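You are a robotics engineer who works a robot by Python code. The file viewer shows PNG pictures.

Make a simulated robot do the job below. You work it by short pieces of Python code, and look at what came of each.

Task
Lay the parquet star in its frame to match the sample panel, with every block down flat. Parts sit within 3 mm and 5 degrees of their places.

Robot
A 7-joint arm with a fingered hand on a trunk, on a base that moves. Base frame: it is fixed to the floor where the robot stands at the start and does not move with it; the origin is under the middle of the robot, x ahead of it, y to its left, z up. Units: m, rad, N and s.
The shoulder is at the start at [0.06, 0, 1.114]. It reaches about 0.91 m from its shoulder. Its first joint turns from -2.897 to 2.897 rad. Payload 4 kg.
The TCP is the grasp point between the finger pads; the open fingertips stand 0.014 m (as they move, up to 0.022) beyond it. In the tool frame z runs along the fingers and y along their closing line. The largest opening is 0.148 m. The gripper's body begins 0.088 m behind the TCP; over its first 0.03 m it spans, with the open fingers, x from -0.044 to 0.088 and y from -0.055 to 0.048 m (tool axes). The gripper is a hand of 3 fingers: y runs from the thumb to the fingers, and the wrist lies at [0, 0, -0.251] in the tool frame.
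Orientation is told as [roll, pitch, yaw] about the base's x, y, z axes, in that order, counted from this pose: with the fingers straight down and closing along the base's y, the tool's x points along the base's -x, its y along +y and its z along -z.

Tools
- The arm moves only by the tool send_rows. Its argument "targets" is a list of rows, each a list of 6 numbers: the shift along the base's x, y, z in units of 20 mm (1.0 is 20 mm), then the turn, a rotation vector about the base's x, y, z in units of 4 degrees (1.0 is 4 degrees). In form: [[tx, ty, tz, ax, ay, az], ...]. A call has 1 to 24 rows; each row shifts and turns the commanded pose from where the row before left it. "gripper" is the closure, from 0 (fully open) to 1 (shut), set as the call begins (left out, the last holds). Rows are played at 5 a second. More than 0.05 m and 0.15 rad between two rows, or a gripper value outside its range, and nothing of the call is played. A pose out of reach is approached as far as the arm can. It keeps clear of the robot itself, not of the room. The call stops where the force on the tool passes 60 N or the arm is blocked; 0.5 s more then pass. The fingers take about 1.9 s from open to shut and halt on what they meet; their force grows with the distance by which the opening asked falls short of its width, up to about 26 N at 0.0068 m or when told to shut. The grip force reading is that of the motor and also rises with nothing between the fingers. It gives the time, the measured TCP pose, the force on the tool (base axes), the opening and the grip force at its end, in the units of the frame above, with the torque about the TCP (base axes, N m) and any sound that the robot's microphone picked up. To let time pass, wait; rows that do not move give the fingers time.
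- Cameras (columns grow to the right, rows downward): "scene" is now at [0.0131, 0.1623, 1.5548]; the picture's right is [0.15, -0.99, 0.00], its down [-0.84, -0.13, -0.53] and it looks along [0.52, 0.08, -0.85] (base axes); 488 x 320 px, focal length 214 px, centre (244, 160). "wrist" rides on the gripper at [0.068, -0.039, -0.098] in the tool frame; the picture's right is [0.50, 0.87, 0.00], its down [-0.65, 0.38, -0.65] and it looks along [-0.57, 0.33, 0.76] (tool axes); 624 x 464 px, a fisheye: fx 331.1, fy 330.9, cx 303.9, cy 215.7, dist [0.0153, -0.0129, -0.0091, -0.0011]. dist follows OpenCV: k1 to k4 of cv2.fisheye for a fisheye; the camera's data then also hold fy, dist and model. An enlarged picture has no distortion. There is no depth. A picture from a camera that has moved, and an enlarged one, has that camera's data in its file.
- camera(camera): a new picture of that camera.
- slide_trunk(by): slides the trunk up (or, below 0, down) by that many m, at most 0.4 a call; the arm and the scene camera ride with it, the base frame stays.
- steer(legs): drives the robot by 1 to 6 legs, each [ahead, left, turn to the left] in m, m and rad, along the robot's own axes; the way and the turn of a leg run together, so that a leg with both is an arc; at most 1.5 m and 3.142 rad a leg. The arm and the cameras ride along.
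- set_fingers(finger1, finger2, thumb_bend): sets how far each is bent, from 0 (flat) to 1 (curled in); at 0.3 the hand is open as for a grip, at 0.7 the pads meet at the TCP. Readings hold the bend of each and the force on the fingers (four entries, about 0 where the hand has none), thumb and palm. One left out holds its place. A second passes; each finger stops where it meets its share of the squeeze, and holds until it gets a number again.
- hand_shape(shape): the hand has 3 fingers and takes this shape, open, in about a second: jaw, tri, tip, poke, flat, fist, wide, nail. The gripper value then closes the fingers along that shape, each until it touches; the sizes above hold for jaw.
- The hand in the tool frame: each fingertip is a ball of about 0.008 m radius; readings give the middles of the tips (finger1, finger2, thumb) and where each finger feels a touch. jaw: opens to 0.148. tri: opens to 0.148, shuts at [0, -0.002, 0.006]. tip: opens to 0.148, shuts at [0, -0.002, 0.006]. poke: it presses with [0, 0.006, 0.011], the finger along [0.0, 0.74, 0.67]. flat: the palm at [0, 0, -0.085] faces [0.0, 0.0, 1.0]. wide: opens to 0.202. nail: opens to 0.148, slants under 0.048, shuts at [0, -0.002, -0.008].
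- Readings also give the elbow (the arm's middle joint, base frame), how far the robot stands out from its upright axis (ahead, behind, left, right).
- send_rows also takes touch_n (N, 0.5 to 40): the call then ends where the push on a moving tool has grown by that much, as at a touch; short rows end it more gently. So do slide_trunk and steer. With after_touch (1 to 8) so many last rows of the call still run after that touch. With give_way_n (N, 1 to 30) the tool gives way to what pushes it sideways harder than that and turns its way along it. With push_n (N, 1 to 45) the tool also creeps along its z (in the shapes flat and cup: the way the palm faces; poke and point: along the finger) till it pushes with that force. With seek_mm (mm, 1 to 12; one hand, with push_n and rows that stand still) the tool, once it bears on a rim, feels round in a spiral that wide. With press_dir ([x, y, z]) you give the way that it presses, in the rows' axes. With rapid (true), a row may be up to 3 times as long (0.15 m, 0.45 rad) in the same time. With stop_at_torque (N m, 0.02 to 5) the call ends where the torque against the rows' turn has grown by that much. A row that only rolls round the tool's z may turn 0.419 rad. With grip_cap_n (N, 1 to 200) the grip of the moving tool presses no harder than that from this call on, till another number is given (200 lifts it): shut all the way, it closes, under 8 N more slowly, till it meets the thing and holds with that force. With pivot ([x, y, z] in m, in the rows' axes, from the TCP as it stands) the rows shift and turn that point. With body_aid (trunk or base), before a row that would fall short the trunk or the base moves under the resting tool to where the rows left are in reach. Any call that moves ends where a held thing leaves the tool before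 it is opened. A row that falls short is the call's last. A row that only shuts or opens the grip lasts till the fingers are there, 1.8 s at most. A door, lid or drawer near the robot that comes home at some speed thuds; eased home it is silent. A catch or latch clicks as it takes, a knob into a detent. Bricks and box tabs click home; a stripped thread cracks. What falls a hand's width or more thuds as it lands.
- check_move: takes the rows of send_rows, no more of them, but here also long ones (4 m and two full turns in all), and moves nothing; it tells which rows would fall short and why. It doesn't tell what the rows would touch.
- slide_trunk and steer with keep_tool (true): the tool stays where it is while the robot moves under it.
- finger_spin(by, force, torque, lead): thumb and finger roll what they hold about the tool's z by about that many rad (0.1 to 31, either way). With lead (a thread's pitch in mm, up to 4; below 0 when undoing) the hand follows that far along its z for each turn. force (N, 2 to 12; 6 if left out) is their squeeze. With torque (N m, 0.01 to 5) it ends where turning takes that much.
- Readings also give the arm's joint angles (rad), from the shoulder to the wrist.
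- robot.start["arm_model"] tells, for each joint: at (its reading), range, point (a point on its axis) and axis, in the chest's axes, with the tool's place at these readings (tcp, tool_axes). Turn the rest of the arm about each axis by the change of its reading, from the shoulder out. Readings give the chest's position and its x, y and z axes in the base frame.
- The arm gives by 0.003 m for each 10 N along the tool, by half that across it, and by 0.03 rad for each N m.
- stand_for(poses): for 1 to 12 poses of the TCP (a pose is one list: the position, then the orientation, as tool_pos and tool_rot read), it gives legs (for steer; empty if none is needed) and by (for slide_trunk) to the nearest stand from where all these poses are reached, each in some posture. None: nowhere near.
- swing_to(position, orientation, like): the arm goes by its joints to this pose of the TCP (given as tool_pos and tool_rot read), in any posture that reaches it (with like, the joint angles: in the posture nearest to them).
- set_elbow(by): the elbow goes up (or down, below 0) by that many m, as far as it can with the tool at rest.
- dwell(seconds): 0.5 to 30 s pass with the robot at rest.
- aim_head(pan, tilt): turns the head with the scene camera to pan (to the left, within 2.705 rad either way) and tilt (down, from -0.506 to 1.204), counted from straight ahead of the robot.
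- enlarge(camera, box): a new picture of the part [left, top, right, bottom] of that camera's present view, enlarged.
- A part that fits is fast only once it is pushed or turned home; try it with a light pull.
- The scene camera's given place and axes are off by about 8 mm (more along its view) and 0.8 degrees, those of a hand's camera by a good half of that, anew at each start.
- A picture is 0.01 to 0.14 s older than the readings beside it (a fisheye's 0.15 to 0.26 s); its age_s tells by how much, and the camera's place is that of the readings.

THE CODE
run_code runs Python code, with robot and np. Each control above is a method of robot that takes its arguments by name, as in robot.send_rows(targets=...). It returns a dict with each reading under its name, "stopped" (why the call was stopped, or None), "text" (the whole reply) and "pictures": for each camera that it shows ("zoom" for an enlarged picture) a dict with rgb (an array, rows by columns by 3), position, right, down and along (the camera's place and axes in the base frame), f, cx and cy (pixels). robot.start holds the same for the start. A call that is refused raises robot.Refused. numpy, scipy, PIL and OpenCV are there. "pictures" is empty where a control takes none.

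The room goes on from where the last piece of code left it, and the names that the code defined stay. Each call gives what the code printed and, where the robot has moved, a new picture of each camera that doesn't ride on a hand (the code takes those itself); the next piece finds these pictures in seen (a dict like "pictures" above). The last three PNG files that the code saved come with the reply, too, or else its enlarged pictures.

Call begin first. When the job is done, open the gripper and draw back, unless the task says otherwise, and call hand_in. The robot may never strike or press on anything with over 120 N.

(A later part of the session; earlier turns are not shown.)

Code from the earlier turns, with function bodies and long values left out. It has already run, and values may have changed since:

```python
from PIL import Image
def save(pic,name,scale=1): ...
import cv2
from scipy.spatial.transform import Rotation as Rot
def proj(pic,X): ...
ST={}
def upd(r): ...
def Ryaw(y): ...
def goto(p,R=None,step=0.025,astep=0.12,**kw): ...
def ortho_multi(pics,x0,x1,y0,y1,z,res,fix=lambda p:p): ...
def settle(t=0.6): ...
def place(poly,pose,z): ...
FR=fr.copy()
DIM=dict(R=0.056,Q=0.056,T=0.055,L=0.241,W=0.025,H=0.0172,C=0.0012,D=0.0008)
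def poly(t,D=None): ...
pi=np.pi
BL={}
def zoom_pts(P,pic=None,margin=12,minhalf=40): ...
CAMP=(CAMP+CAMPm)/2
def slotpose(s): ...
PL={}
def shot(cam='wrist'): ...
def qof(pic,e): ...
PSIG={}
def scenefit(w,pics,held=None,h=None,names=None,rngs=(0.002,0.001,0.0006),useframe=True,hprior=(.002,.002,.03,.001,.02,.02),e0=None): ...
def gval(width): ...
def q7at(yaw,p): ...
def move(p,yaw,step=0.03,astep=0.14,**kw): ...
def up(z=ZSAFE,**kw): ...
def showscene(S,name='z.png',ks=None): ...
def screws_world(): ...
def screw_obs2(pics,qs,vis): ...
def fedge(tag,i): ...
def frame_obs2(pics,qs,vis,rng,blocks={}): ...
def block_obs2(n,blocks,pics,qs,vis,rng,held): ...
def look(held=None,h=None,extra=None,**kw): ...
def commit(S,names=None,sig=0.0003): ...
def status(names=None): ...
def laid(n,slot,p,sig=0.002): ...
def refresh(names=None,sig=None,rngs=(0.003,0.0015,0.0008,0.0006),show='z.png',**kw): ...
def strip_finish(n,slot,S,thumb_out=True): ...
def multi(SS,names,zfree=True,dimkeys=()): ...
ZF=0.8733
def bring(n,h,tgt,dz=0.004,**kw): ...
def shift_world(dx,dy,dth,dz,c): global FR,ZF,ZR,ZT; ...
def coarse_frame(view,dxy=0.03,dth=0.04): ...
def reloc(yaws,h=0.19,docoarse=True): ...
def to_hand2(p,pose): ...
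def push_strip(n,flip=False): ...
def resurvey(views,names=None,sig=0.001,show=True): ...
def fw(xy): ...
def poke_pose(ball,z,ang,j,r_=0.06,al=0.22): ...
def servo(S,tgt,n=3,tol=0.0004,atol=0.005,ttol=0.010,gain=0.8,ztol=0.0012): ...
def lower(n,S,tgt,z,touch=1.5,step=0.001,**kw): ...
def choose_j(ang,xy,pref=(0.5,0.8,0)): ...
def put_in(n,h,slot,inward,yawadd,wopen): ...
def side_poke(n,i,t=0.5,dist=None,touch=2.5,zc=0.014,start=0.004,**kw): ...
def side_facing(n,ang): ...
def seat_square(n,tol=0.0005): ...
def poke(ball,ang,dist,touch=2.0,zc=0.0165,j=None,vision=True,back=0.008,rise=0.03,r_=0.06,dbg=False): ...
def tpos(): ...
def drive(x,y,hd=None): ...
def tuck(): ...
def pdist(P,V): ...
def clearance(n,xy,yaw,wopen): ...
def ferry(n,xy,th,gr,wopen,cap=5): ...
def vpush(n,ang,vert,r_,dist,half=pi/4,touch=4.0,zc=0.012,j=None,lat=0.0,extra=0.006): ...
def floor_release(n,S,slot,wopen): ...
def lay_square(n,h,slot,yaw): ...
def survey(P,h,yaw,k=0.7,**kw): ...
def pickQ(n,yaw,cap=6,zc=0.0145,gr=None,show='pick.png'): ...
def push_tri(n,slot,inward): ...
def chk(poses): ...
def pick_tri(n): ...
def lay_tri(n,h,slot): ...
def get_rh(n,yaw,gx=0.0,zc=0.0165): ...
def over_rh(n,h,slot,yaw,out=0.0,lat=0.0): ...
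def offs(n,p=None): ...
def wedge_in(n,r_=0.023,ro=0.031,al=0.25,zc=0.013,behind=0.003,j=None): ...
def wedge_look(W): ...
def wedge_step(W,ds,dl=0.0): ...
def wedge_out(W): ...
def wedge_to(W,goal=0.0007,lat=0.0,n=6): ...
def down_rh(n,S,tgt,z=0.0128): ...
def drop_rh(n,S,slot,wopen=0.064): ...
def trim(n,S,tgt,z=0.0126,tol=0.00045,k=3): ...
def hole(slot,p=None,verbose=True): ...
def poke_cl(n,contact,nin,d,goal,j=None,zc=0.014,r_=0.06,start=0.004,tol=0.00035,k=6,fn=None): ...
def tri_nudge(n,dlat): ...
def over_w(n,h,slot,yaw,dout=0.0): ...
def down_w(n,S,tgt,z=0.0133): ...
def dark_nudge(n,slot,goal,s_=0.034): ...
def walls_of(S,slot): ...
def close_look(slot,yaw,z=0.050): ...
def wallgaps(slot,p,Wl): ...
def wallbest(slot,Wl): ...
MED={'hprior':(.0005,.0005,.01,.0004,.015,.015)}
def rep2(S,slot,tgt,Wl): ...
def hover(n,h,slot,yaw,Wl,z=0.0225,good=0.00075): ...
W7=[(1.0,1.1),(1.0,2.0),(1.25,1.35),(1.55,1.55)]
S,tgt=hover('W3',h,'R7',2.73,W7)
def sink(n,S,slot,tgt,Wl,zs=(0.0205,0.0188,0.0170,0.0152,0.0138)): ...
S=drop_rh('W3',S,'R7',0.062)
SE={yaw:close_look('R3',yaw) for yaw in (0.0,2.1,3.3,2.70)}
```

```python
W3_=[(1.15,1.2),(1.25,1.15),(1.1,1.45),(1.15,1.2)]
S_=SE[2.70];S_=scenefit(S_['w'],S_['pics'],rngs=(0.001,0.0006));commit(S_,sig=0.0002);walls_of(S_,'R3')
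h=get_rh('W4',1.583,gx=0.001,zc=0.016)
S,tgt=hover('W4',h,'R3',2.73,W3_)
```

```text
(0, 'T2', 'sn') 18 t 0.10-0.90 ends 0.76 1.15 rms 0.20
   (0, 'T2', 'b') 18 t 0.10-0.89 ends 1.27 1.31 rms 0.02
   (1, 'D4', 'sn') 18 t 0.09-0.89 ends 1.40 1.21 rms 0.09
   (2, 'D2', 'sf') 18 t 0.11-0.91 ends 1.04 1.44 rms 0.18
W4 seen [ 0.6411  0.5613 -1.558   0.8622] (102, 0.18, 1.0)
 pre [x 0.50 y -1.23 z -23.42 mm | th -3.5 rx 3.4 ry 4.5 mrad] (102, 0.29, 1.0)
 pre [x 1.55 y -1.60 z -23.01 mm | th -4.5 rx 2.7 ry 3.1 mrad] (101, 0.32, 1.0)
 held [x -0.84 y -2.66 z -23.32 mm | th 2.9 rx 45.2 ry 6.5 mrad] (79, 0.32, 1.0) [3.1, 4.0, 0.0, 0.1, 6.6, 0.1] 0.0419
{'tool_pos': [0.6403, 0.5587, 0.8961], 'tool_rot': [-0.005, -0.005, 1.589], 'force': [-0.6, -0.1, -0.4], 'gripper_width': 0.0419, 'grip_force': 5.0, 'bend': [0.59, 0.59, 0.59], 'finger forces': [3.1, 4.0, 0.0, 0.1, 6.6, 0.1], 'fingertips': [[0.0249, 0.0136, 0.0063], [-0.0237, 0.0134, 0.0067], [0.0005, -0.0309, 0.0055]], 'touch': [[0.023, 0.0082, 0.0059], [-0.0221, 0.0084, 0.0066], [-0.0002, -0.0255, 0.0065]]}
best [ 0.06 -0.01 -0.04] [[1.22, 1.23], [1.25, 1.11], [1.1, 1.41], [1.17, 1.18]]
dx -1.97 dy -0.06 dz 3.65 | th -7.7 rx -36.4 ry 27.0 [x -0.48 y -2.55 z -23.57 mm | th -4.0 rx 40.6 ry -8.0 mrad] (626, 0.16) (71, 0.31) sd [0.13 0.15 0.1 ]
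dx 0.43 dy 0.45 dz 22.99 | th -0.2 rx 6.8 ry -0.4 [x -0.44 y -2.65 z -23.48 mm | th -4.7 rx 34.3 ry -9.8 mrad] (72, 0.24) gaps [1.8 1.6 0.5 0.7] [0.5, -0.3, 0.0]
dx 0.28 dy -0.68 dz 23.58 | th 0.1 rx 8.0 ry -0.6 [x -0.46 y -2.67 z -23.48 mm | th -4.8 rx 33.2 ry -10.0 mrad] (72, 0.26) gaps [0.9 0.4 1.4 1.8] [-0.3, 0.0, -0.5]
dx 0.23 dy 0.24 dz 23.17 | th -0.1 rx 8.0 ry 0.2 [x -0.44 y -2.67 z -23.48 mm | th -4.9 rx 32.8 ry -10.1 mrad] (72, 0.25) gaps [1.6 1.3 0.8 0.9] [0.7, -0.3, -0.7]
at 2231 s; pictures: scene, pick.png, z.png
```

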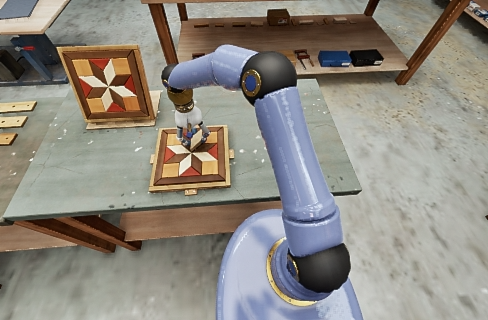

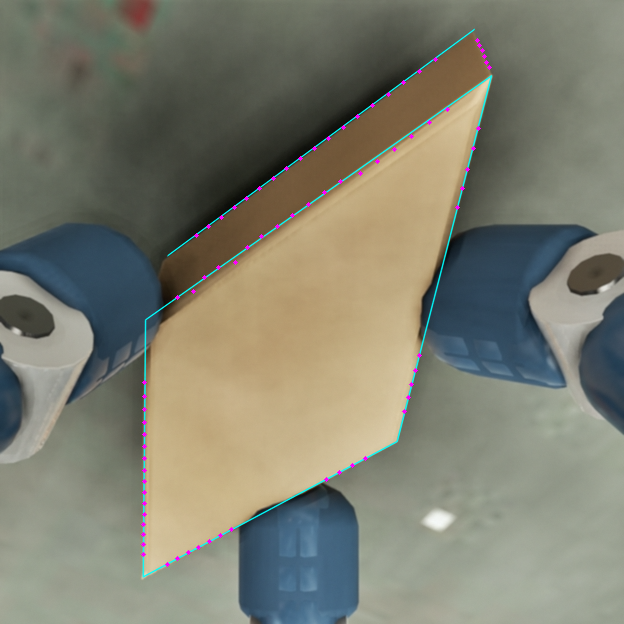

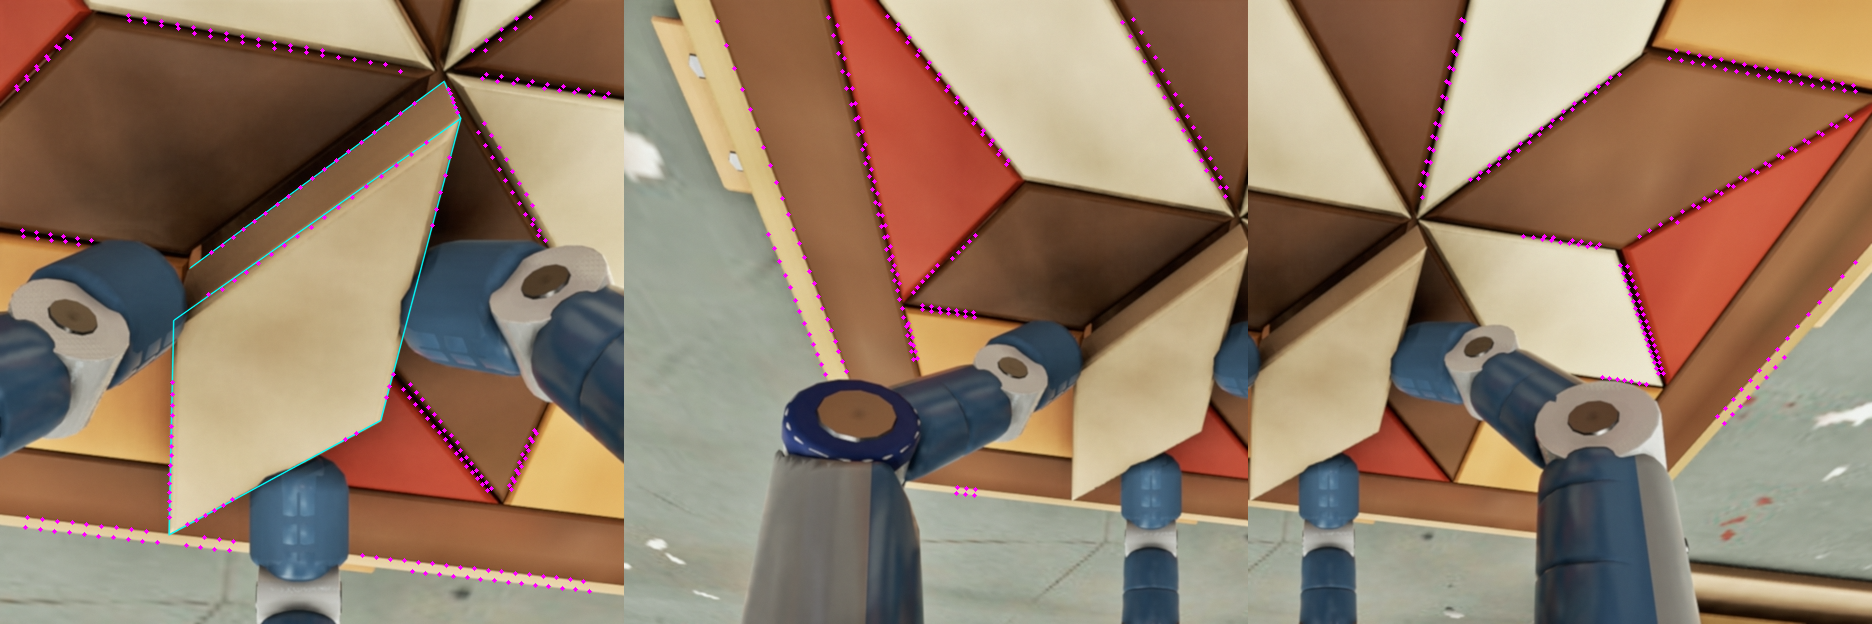

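```python
S=sink('W4',S,'R3',tgt,W3_,zs=(0.0205,0.0188,0.0170,0.0152,0.0138,0.0128));print(ST['finger forces'],ST['touch'])
```

```text
dx 0.18 dy -0.05 dz 20.74 | th 0.3 rx 3.6 ry 2.9 [x -0.47 y -2.62 z -23.49 mm | th -4.7 rx 37.7 ry -11.4 mrad] (72, 0.17) gaps [1.3 1.1 1.  1.2] [-0.1, 0.3, -1.9]
dx -0.04 dy -0.15 dz 18.43 | th 0.5 rx -1.2 ry 4.3 [x -0.47 y -2.54 z -23.50 mm | th -4.6 rx 42.5 ry -11.2 mrad] (72, 0.14) gaps [1.1 1.  1.2 1.3] [-1.5, 0.6, -0.9]
dx 0.01 dy 0.61 dz 16.90 | th 0.2 rx -7.1 ry 10.3 [x -0.47 y -2.41 z -23.57 mm | th -4.9 rx 50.6 ry -13.9 mrad] (55, 0.24) gaps [1.6 1.7 0.7 0.6] [1.3, -0.5, 0.7]
contact?
[3.2, 3.8, 0.0, 0.0, 6.4, 0.0] [[0.0225, 0.008, 0.0062], [-0.0227, 0.0089, 0.0056], [0.0004, -0.0255, 0.0056]]
at 2234 s; pictures: scene, z.png
```

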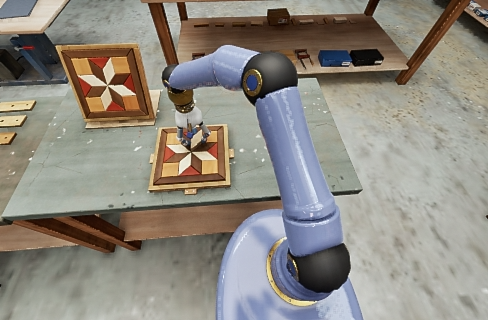

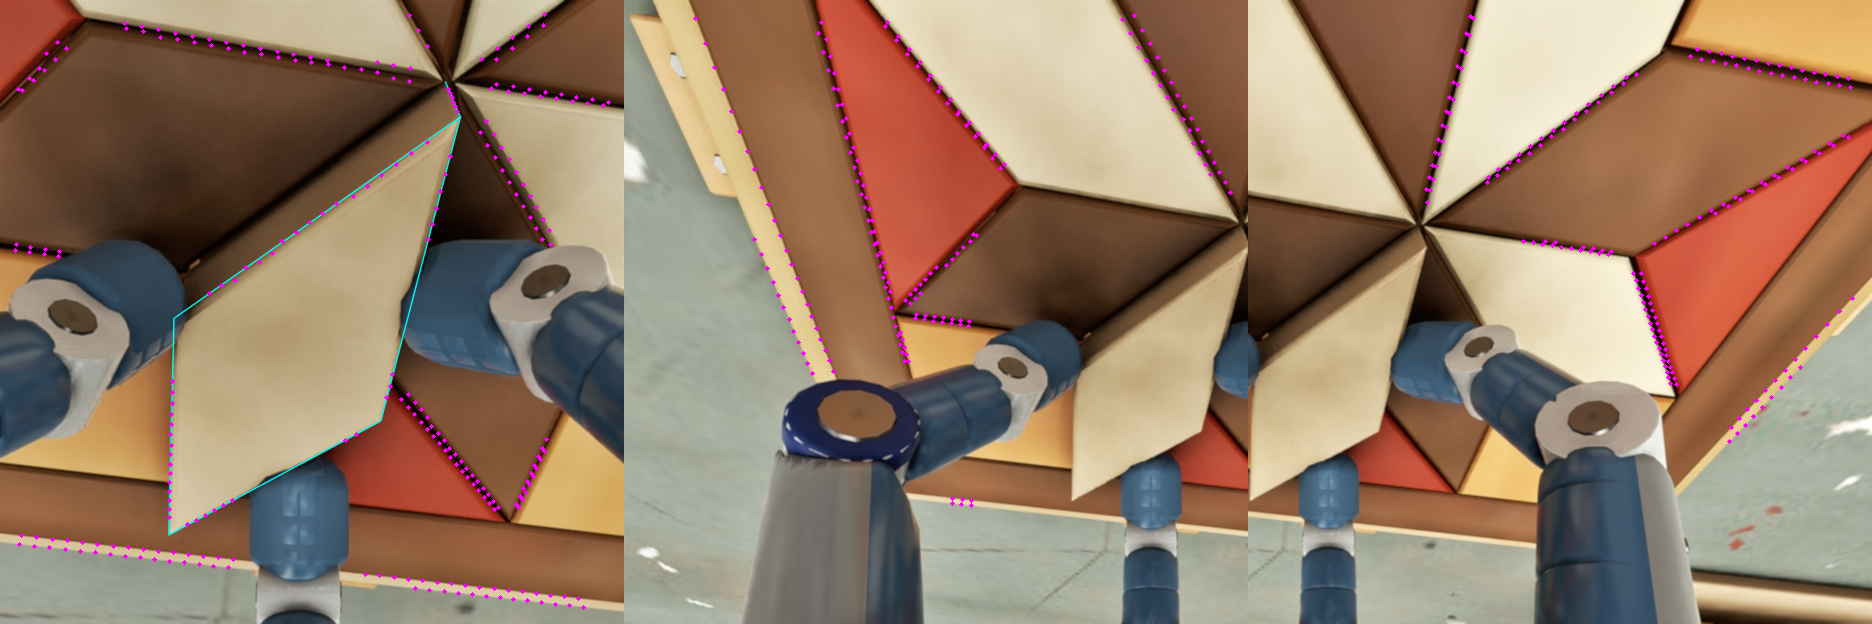

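```python
print(settle(0.8)['force'])
S=sink('W4',S,'R3',tgt,W3_,zs=(0.0152,0.0138));print(ST['finger forces'],ST['touch'])
```

```text
[-0.1, 0.8, -0.7]
dx 0.58 dy 0.01 dz 15.33 | th -0.5 rx -13.7 ry 14.8 [x -0.51 y -2.31 z -23.56 mm | th -4.9 rx 58.3 ry -14.9 mrad] (55, 0.33) gaps [1.7 1.1 0.7 1.1] [1.0, 0.5, -0.1]
dx 0.69 dy -0.29 dz 14.09 | th 0.0 rx -16.9 ry 14.2 [x -0.64 y -2.31 z -23.40 mm | th -4.6 rx 62.0 ry -13.2 mrad] (55, 0.31) gaps [1.5 0.8 0.8 1.4] [0.3, -0.1, 0.1]
[3.1, 3.8, 0.0, 0.0, 6.4, 0.0] [[0.0225, 0.008, 0.0056], [-0.0218, 0.0093, 0.0065], [-0.0003, -0.025, 0.0073]]
at 2238 s; pictures: scene, z.png
```

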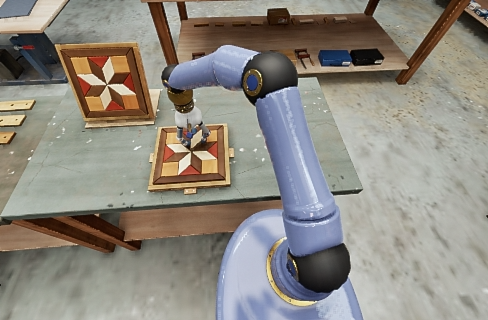

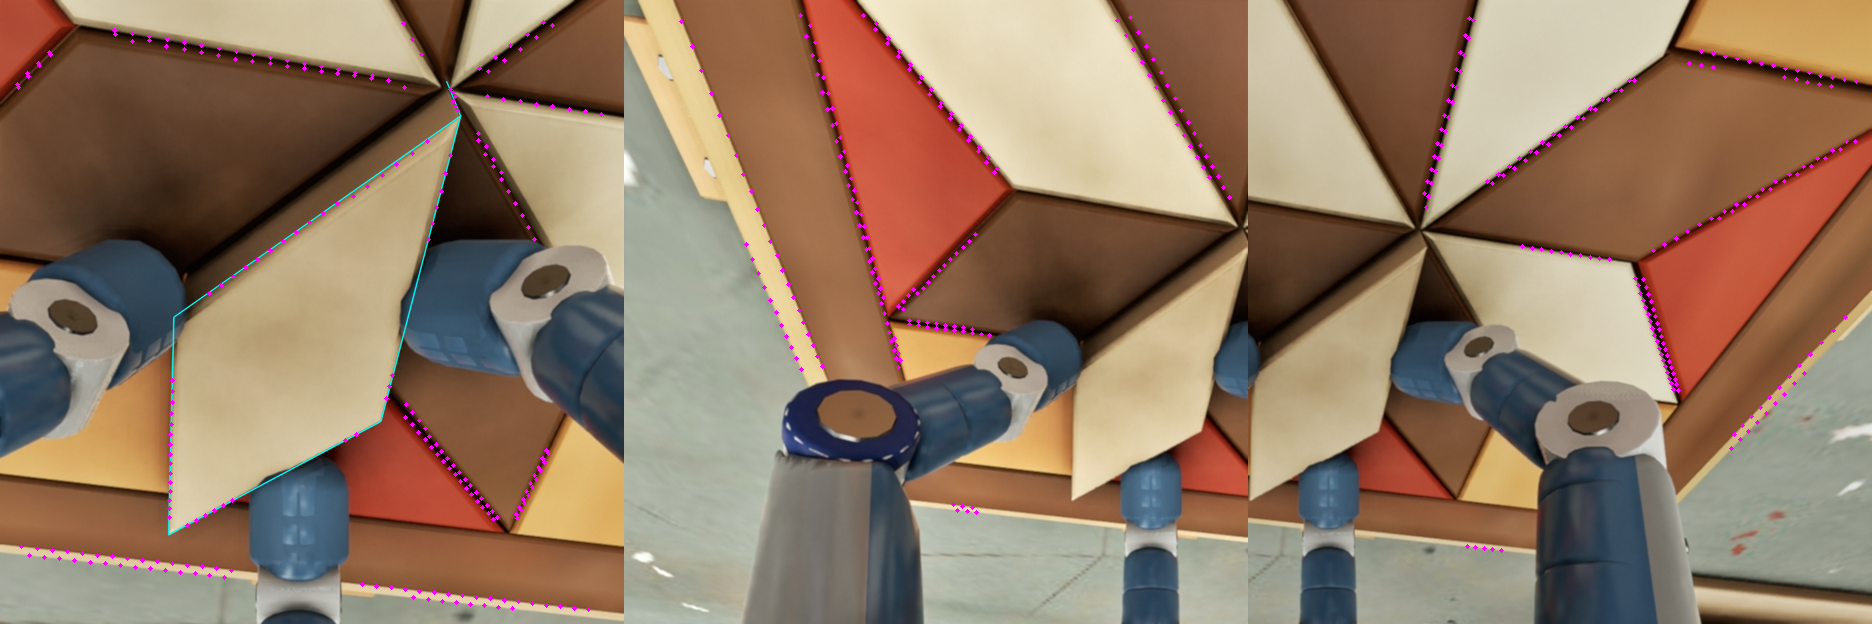

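```python
S=sink('W4',S,'R3',tgt,W3_,zs=(0.0130,));print(ST['finger forces'],ST['touch'])
S=drop_rh('W4',S,'R3',0.062)
```

```text
dx 0.63 dy -0.39 dz 13.82 | th 0.6 rx -17.6 ry 12.5 [x -0.69 y -2.35 z -23.31 mm | th -4.1 rx 61.8 ry -11.6 mrad] (55, 0.29) gaps [1.4 0.8 0.9 1.5] [-0.3, 0.2, -0.9]
[3.0, 3.8, 0.0, 0.1, 6.3, 0.0] [[0.0233, 0.0081, 0.0061], [-0.0223, 0.0091, 0.0052], [0.0005, -0.0249, 0.0073]]
[0.0, 0.1, 0.0, 0.0, 0.0, 0.0] None
before [-0.8   0.09 -0.07]
W4@R3 out 0.46 lat 0.14 mm  turn -9.2 mrad
at 2245 s; pictures: scene, y.png, z.png
```

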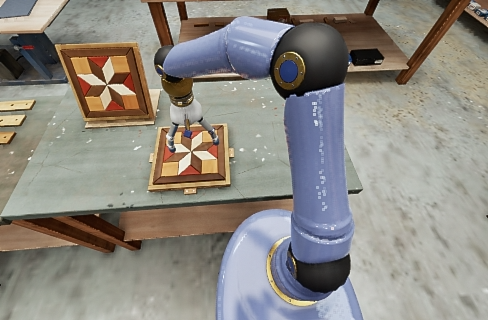

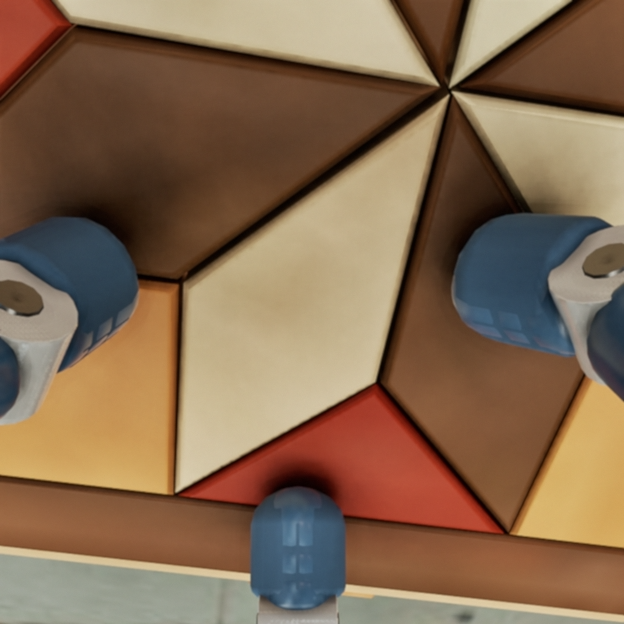

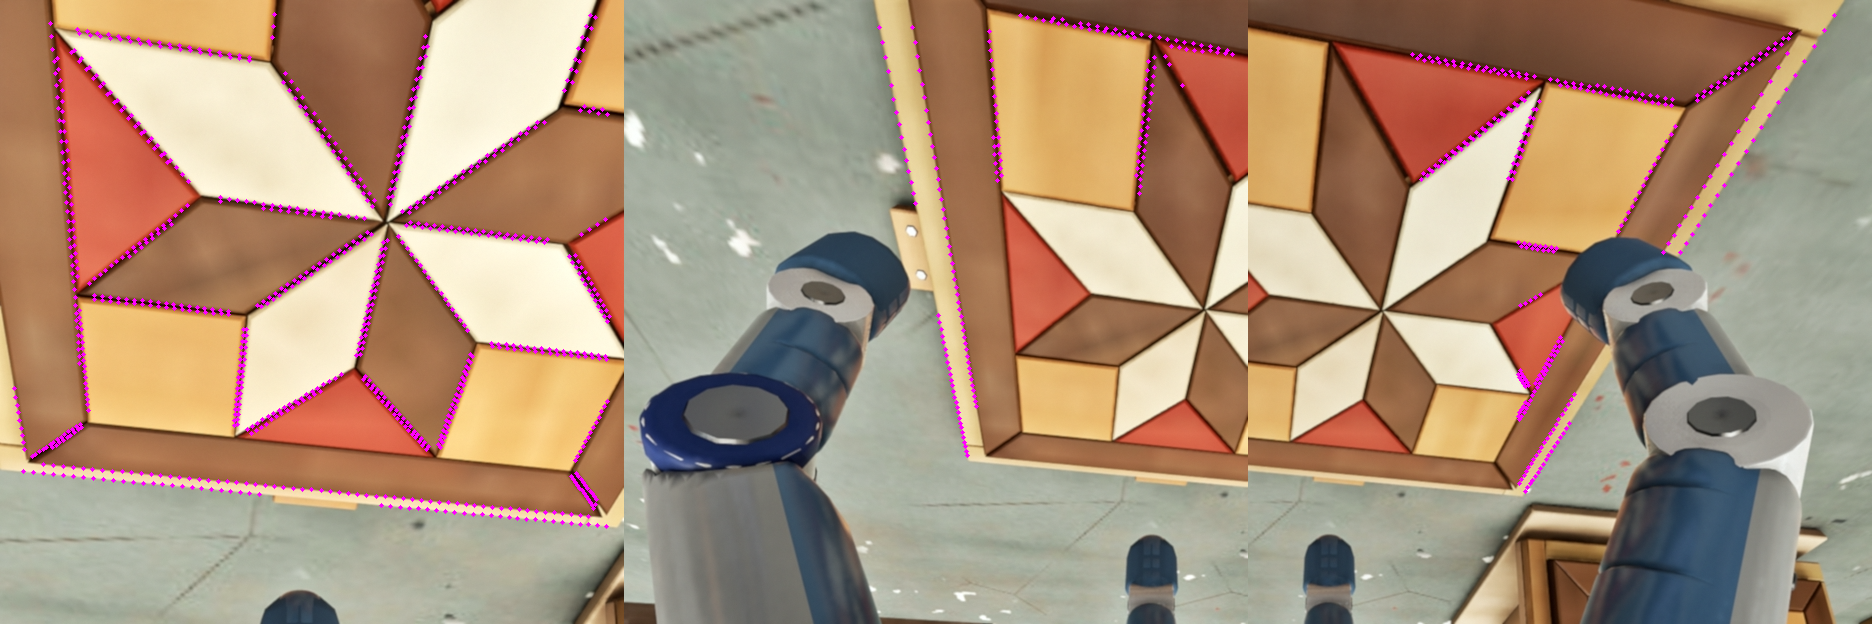

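```python
up(1.0);move([0.85,0.30,1.05],2.0,gripper=0.0)
drive(1.287,0.14,pi)
def topview(yaw,hgt=0.34,al=0.42):
    lk=np.array([np.cos(yaw+pi/6),np.sin(yaw+pi/6),0]);R=Rot.from_rotvec(np.cross([0,0,1.],lk)*al).as_matrix()@Ryaw(yaw)
    tp=np.r_[FR[:2],ZF+0.02+hgt]-R@CAMP
    move(tp,yaw);r=goto(tp,R,astep=0.1);settle(0.8);w=shot();pics=[]
    for sx in (-1,1):
        for sy in (-1,1):
            P=np.array([[*fw([sx*a,sy*b]),ZF+0.02] for a in (-0.012,0.15) for b in (-0.012,0.15)]);pics.append(zoom_pts(P,w,3))
    for n in PL: PSIG[n]=0.0008
    S=scenefit(w,pics,rngs=(0.004,0.002,0.001));print(yaw,ST['tool_pos'],S['q'],(S['e']*1e3).round(2),len(S['fo']));return S
TV=[topview(y) for y in (2.6,1.03,-0.45)]
showscene(TV[0],'y.png')
```

```text
base [1.281, 0.1474, 3.133] None [0.514, 0.335, 0.328, 0.3]
2.6 [0.7732, 0.0977, 1.1121] (1938, 0.34) [-0.14 -0.5  -0.08 -0.38  0.93  2.38] 20
1.03 [0.8067, 0.1291, 1.1129] (1912, 0.34) [-0.64 -0.44  0.53  0.96  2.22  0.42] 20
-0.45 [0.8368, 0.1017, 1.1116] (1939, 0.34) [-0.4   0.23  0.58  0.16  1.13  2.01] 24
at 2265 s; pictures: scene, y.png
```

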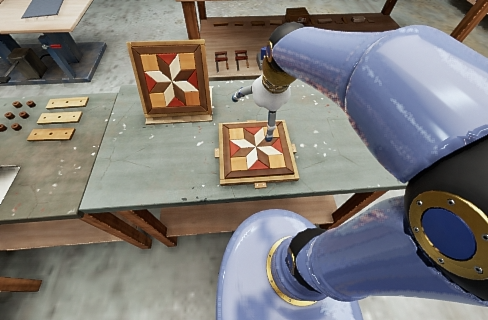

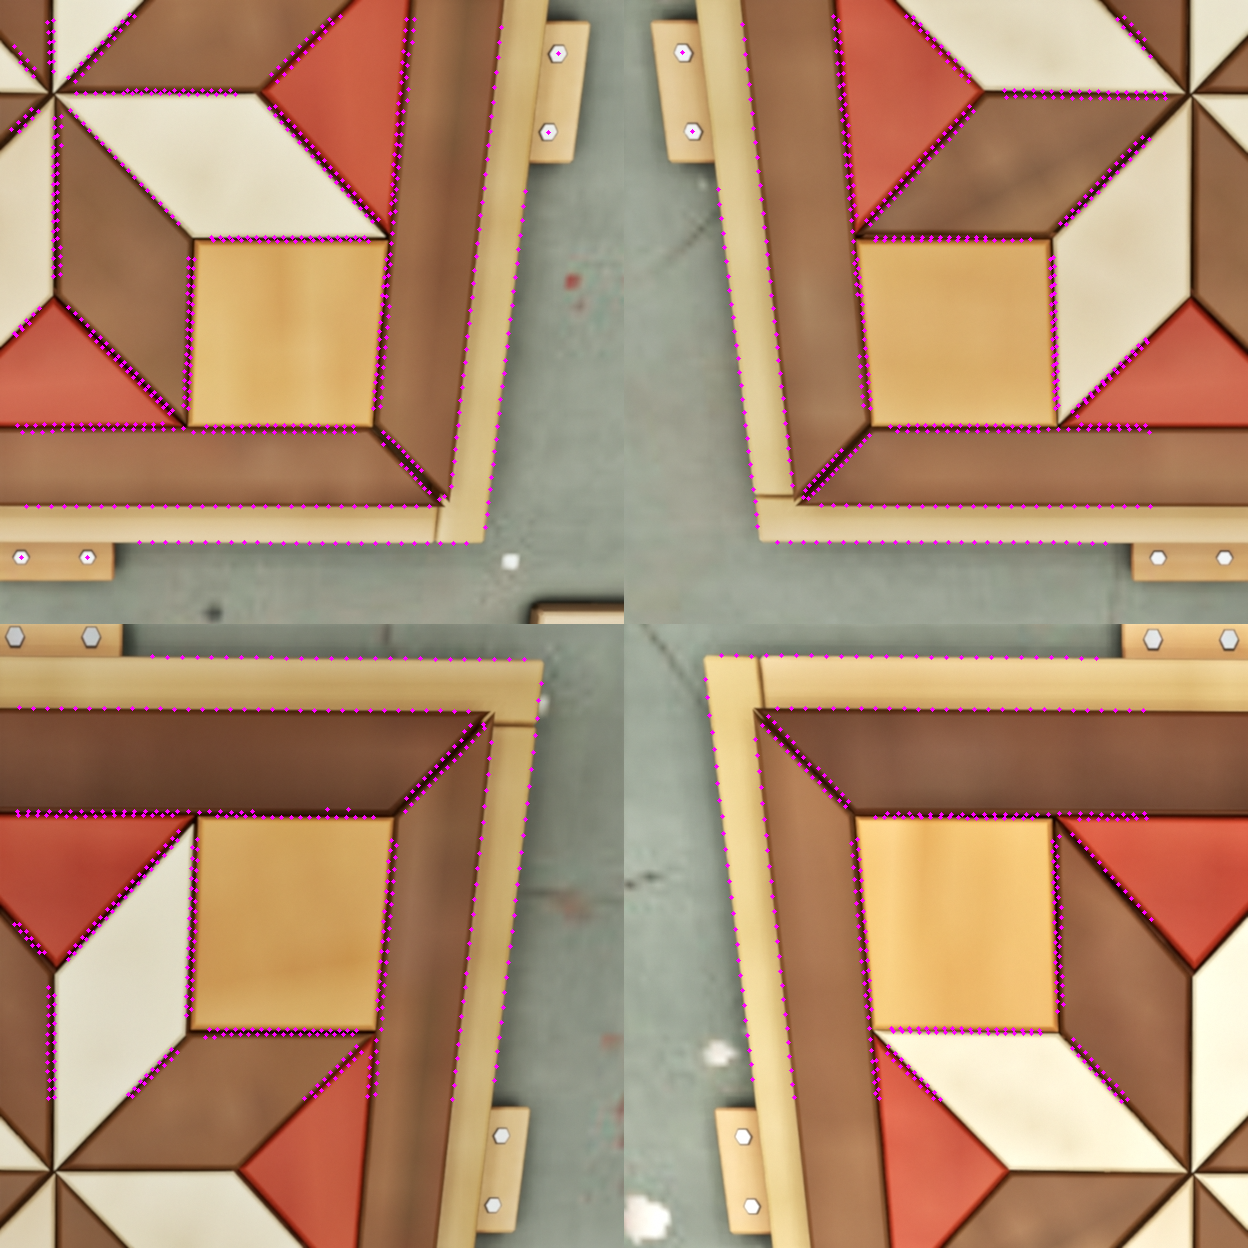

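```python
from scipy.ndimage import gaussian_filter1d
def measure_top(S):
    Sf=scenefit(S['w'],S['pics'],names=[],rngs=(0.002,0.001),e0=S['e']);e=Sf['e'];qs=[qof(p,e) for p in S['pics']];ims=[np.asarray(p['rgb'],np.float32).sum(-1) for p in S['pics']];out={}
    dd=np.arange(-0.005,0.0041,0.0001)
    for n,slot in PL.items():
        t=BL[n][0];s=slotpose(slot);V=place(poly(t),s,0)[:,:2];rows=[];rhs=[]
        for i in range(len(V)):
            A,B_=V[i],V[(i+1)%len(V)];L=np.linalg.norm(B_-A);ev=(B_-A)/L;no=np.array([ev[1],-ev[0]]);m=max(2,int(L/0.02)) if L>0.045 else 1
            mg=0.012 if L>0.045 else 0.011;cuts=np.linspace(mg,L-mg,m+1)
            for a,b in zip(cuts[:-1],cuts[1:]):
                G=A+np.linspace(a,b,15)[:,None,None]*ev+dd[None,:,None]*no;P=np.concatenate([G,np.full(G.shape[:2]+(1,),ZF+DIM['H'])],-1);pr=None
                for q,im in zip(qs,ims):
                    uv,_=proj(q,P)
                    if uv.min()>3 and uv[...,0].max()<im.shape[1]-3 and uv[...,1].max()<im.shape[0]-3:
                        pr=cv2.remap(im,(uv[...,0]-.5).astype(np.float32),(uv[...,1]-.5).astype(np.float32),cv2.INTER_LINEAR).mean(0);break
                if pr is None: continue
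                g=np.gradient(gaussian_filter1d(pr,1.5));ok=(dd>-0.003)&(dd<0.003)
                if t=='S' and i==3: g=-np.abs(g)
                k=np.argmin(np.where(ok,g,1e9));X=A+(a+b)/2*ev-s[:2];rows.append([no[0],no[1],no@[-X[1],X[0]],1]);rhs.append(dd[k])
        A_=np.array(rows);b_=np.array(rhs);w_=np.ones(len(b_))
        for it in range(5): x=np.linalg.lstsq(A_*w_[:,None],b_*w_,rcond=None)[0];r=b_-A_@x;w_=1/np.sqrt(1+(r/0.0005)**2)
        u=s[:2]-FR[:2];u/=np.linalg.norm(u);out[n]=np.array([x[:2]@u*1e3,x[:2]@[-u[1],u[0]]*1e3,np.degrees(x[2]),x[3]*1e3,r.std()*1e3])
    return out,e
M=[measure_top(S_) for S_ in TV]
for n in sorted(PL,key=lambda n:PL[n]):
    a=np.array([m[0][n] for m in M]);mm=a.mean(0);print('%s@%s  off %.2f mm (out %.2f lat %.2f) turn %.2f deg | outs %s lats %s | bias %.2f rms %.2f'%(n,PL[n],np.hypot(*mm[:2]),mm[0],mm[1],mm[2],a[:,0].round(1),a[:,1].round(1),mm[3],mm[4]))
res=0.00022;x0,x1,y0,y1=FR[0]-0.14,FR[0]+0.14,FR[1]-0.14,FR[1]+0.14
im=np.mean([ortho_multi(S_['pics'],x0,x1,y0,y1,ZF+DIM['H'],res,lambda p,e=m[1]:qof(p,e)).astype(float) for S_,m in zip(TV,M)],0).astype(np.uint8)
Image.fromarray(im).save('y.png');im=im.copy()
f=lambda V:(np.c_[(y1-V[:,1])/res,(x1-V[:,0])/res]*16).astype(np.int32)
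for n,slot in PL.items(): cv2.polylines(im,[f(place(poly(BL[n][0]),slotpose(slot),0))],True,(0,255,255),1,cv2.LINE_AA,4)
Image.fromarray(im).save('z.png')
```

```text
Q1@Q0  off 0.80 mm (out 0.75 lat -0.26) turn -0.49 deg | outs [0.7 0.7 0.8] lats [-0.1 -0.3 -0.4] | bias -0.04 rms 0.08
Q2@Q1  off 0.72 mm (out 0.72 lat -0.02) turn 0.00 deg | outs [0.8 0.7 0.7] lats [-0.   0.1 -0.1] | bias -0.06 rms 0.05
Q4@Q2  off 0.70 mm (out 0.70 lat -0.00) turn -0.00 deg | outs [0.7 0.7 0.7] lats [-0.  0.  0.] | bias 0.01 rms 0.02
Q3@Q3  off 1.14 mm (out 1.12 lat -0.24) turn -0.06 deg | outs [1.1 1.1 1.2] lats [-0.1 -0.3 -0.3] | bias 0.01 rms 0.05
D1@R0  off 1.29 mm (out 1.23 lat 0.37) turn -0.34 deg | outs [1.  1.7 1. ] lats [0.5 0.3 0.3] | bias -0.71 rms 0.19
W1@R1  off 0.82 mm (out 0.82 lat 0.04) turn -0.64 deg | outs [0.8 0.8 0.8] lats [ 0.1  0.1 -0.1] | bias 0.18 rms 0.03
D2@R2  off 0.98 mm (out 0.77 lat -0.61) turn -0.28 deg | outs [0.8 0.7 0.8] lats [-0.5 -0.5 -0.8] | bias -1.09 rms 0.25
W4@R3  off 0.24 mm (out 0.24 lat 0.03) turn -0.48 deg | outs [0.3 0.3 0.1] lats [0.  0.1 0. ] | bias 0.21 rms 0.03
D4@R4  off 0.83 mm (out 0.83 lat 0.03) turn 0.70 deg | outs [1.3 0.9 0.3] lats [-0.1  0.1  0.2] | bias -0.59 rms 0.25
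W2@R5  off 0.09 mm (out -0.02 lat -0.09) turn 0.24 deg | outs [-0.1 -0.   0.1] lats [-0.1 -0.1 -0. ] | bias 0.24 rms 0.03
D3@R6  off 0.86 mm (out 0.86 lat 0.00) turn 0.50 deg | outs [0.6 1.3 0.7] lats [-0.1  0.1 -0. ] | bias -0.40 rms 0.20
W3@R7  off 0.82 mm (out -0.81 lat -0.13) turn -0.25 deg | outs [-0.8 -0.8 -0.8] lats [ 0.  -0.2 -0.2] | bias 0.26 rms 0.03
S2@S0  off 0.99 mm (out 0.93 lat -0.35) turn -0.00 deg | outs [0.9 0.9 1. ] lats [-0.6  0.  -0.5] | bias -0.24 rms 0.27
S1@S1  off 0.96 mm (out 0.62 lat -0.74) turn 0.00 deg | outs [0.6 0.6 0.6] lats [-0.3 -0.6 -1.3] | bias -0.29 rms 0.30
S3@S2  off 0.86 mm (out 0.79 lat 0.34) turn -0.08 deg | outs [0.9 0.9 0.6] lats [0.3 0.4 0.3] | bias -0.54 rms 0.32
S4@S3  off 1.07 mm (out 0.94 lat 0.51) turn -0.08 deg | outs [1.  0.9 0.9] lats [0.4 0.3 0.9] | bias -0.29 rms 0.31
T1@T0  off 1.04 mm (out 0.85 lat -0.60) turn 0.27 deg | outs [0.9 0.8 0.8] lats [-0.4 -0.7 -0.7] | bias -0.10 rms 0.06
T3@T1  off 0.64 mm (out 0.64 lat 0.02) turn -0.03 deg | outs [0.8 0.5 0.6] lats [ 0.3 -0.1 -0.1] | bias -0.36 rms 0.18
T2@T2  off 0.66 mm (out 0.58 lat -0.31) turn 0.08 deg | outs [0.5 0.6 0.7] lats [-0.1 -0.2 -0.6] | bias -0.20 rms 0.11
T4@T3  off 0.91 mm (out 0.91 lat -0.09) turn 0.27 deg | outs [0.9 0.8 1. ] lats [-0.2 -0.1 -0. ] | bias -0.47 rms 0.12
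at 2265 s; pictures: y.png, z.png
```

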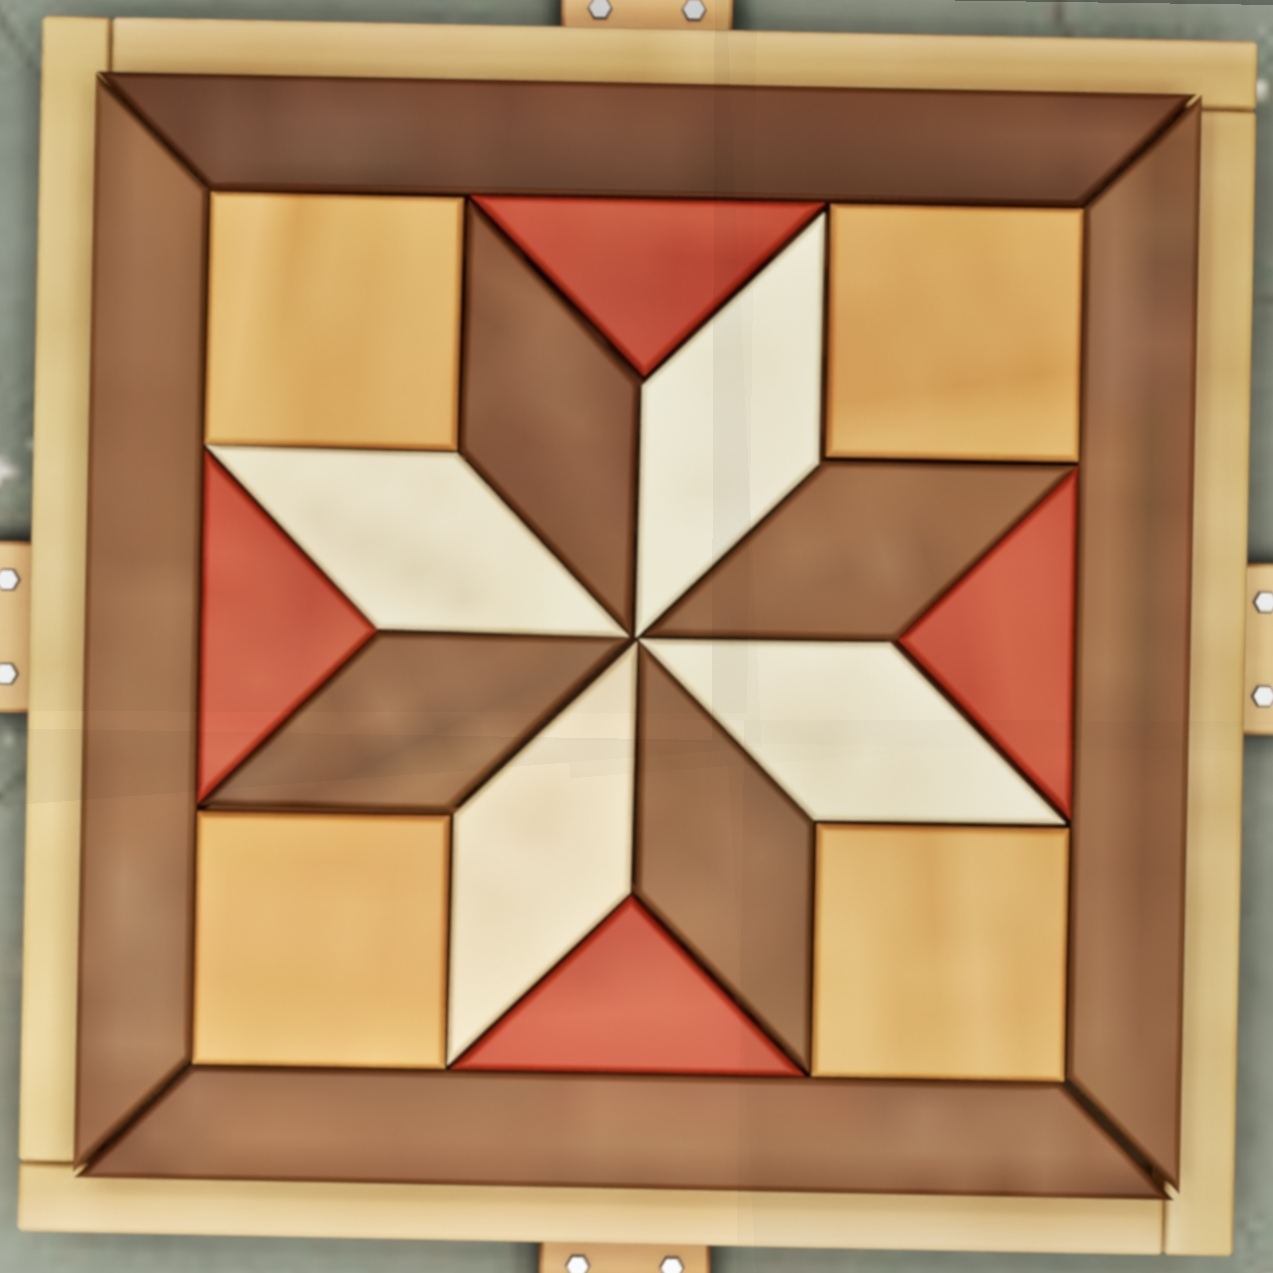

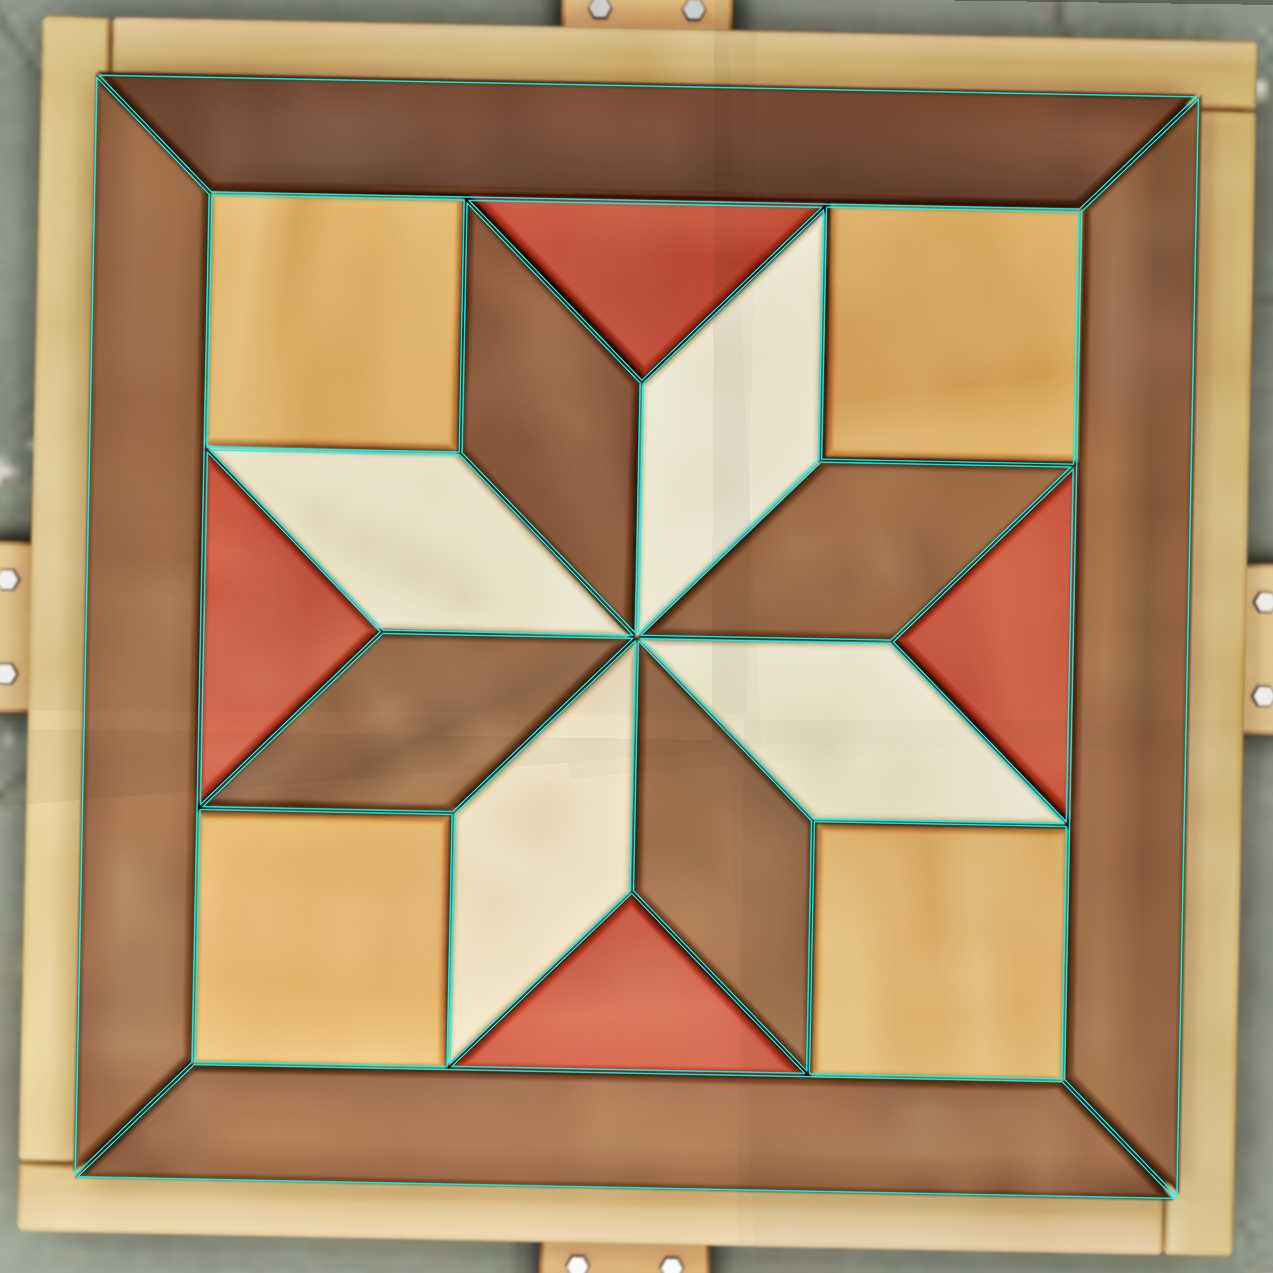

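```python
def graze(C,al=-0.55,name='y.png'):
    a=np.arctan2(FR[1]-C[1],FR[0]-C[0]);yaw=a-pi/6;lk=np.array([np.cos(a),np.sin(a),0]);R=Rot.from_rotvec(np.cross([0,0,1.],lk)*al).as_matrix()@Ryaw(yaw)
    tp=np.array(C)-R@CAMP;print(tp.round(3),q7at(yaw,tp));assert tp[2]>0.945
    move([tp[0],tp[1],1.05],yaw);goto([tp[0],tp[1],1.05],R,astep=0.1);goto(tp,R,step=0.015,touch_n=5);settle(0.8);w=shot()
    P=np.array([[*fw([a_,b_]),z] for a_ in (-0.125,0.125) for b_ in (-0.125,0.125) for z in (ZF,ZF+0.02)]);save(zoom_pts(P,w,4),name,2)
    goto([tp[0],tp[1],1.05],R,step=0.02);move([tp[0],tp[1],1.05],yaw)
move([0.84,0.08,1.08],1.05)
graze([0.86,-0.22,1.0],name='y.png')
move([0.85,0.10,1.06],2.4)
graze([0.99,0.30,1.0],al=-0.45,name='z.png')
```

```text
[ 0.84  -0.103  0.957] 0.9200308263540493
[0.913 0.216 0.946] -2.1082956753297157
at 2294 s; pictures: scene, y.png, z.png
```

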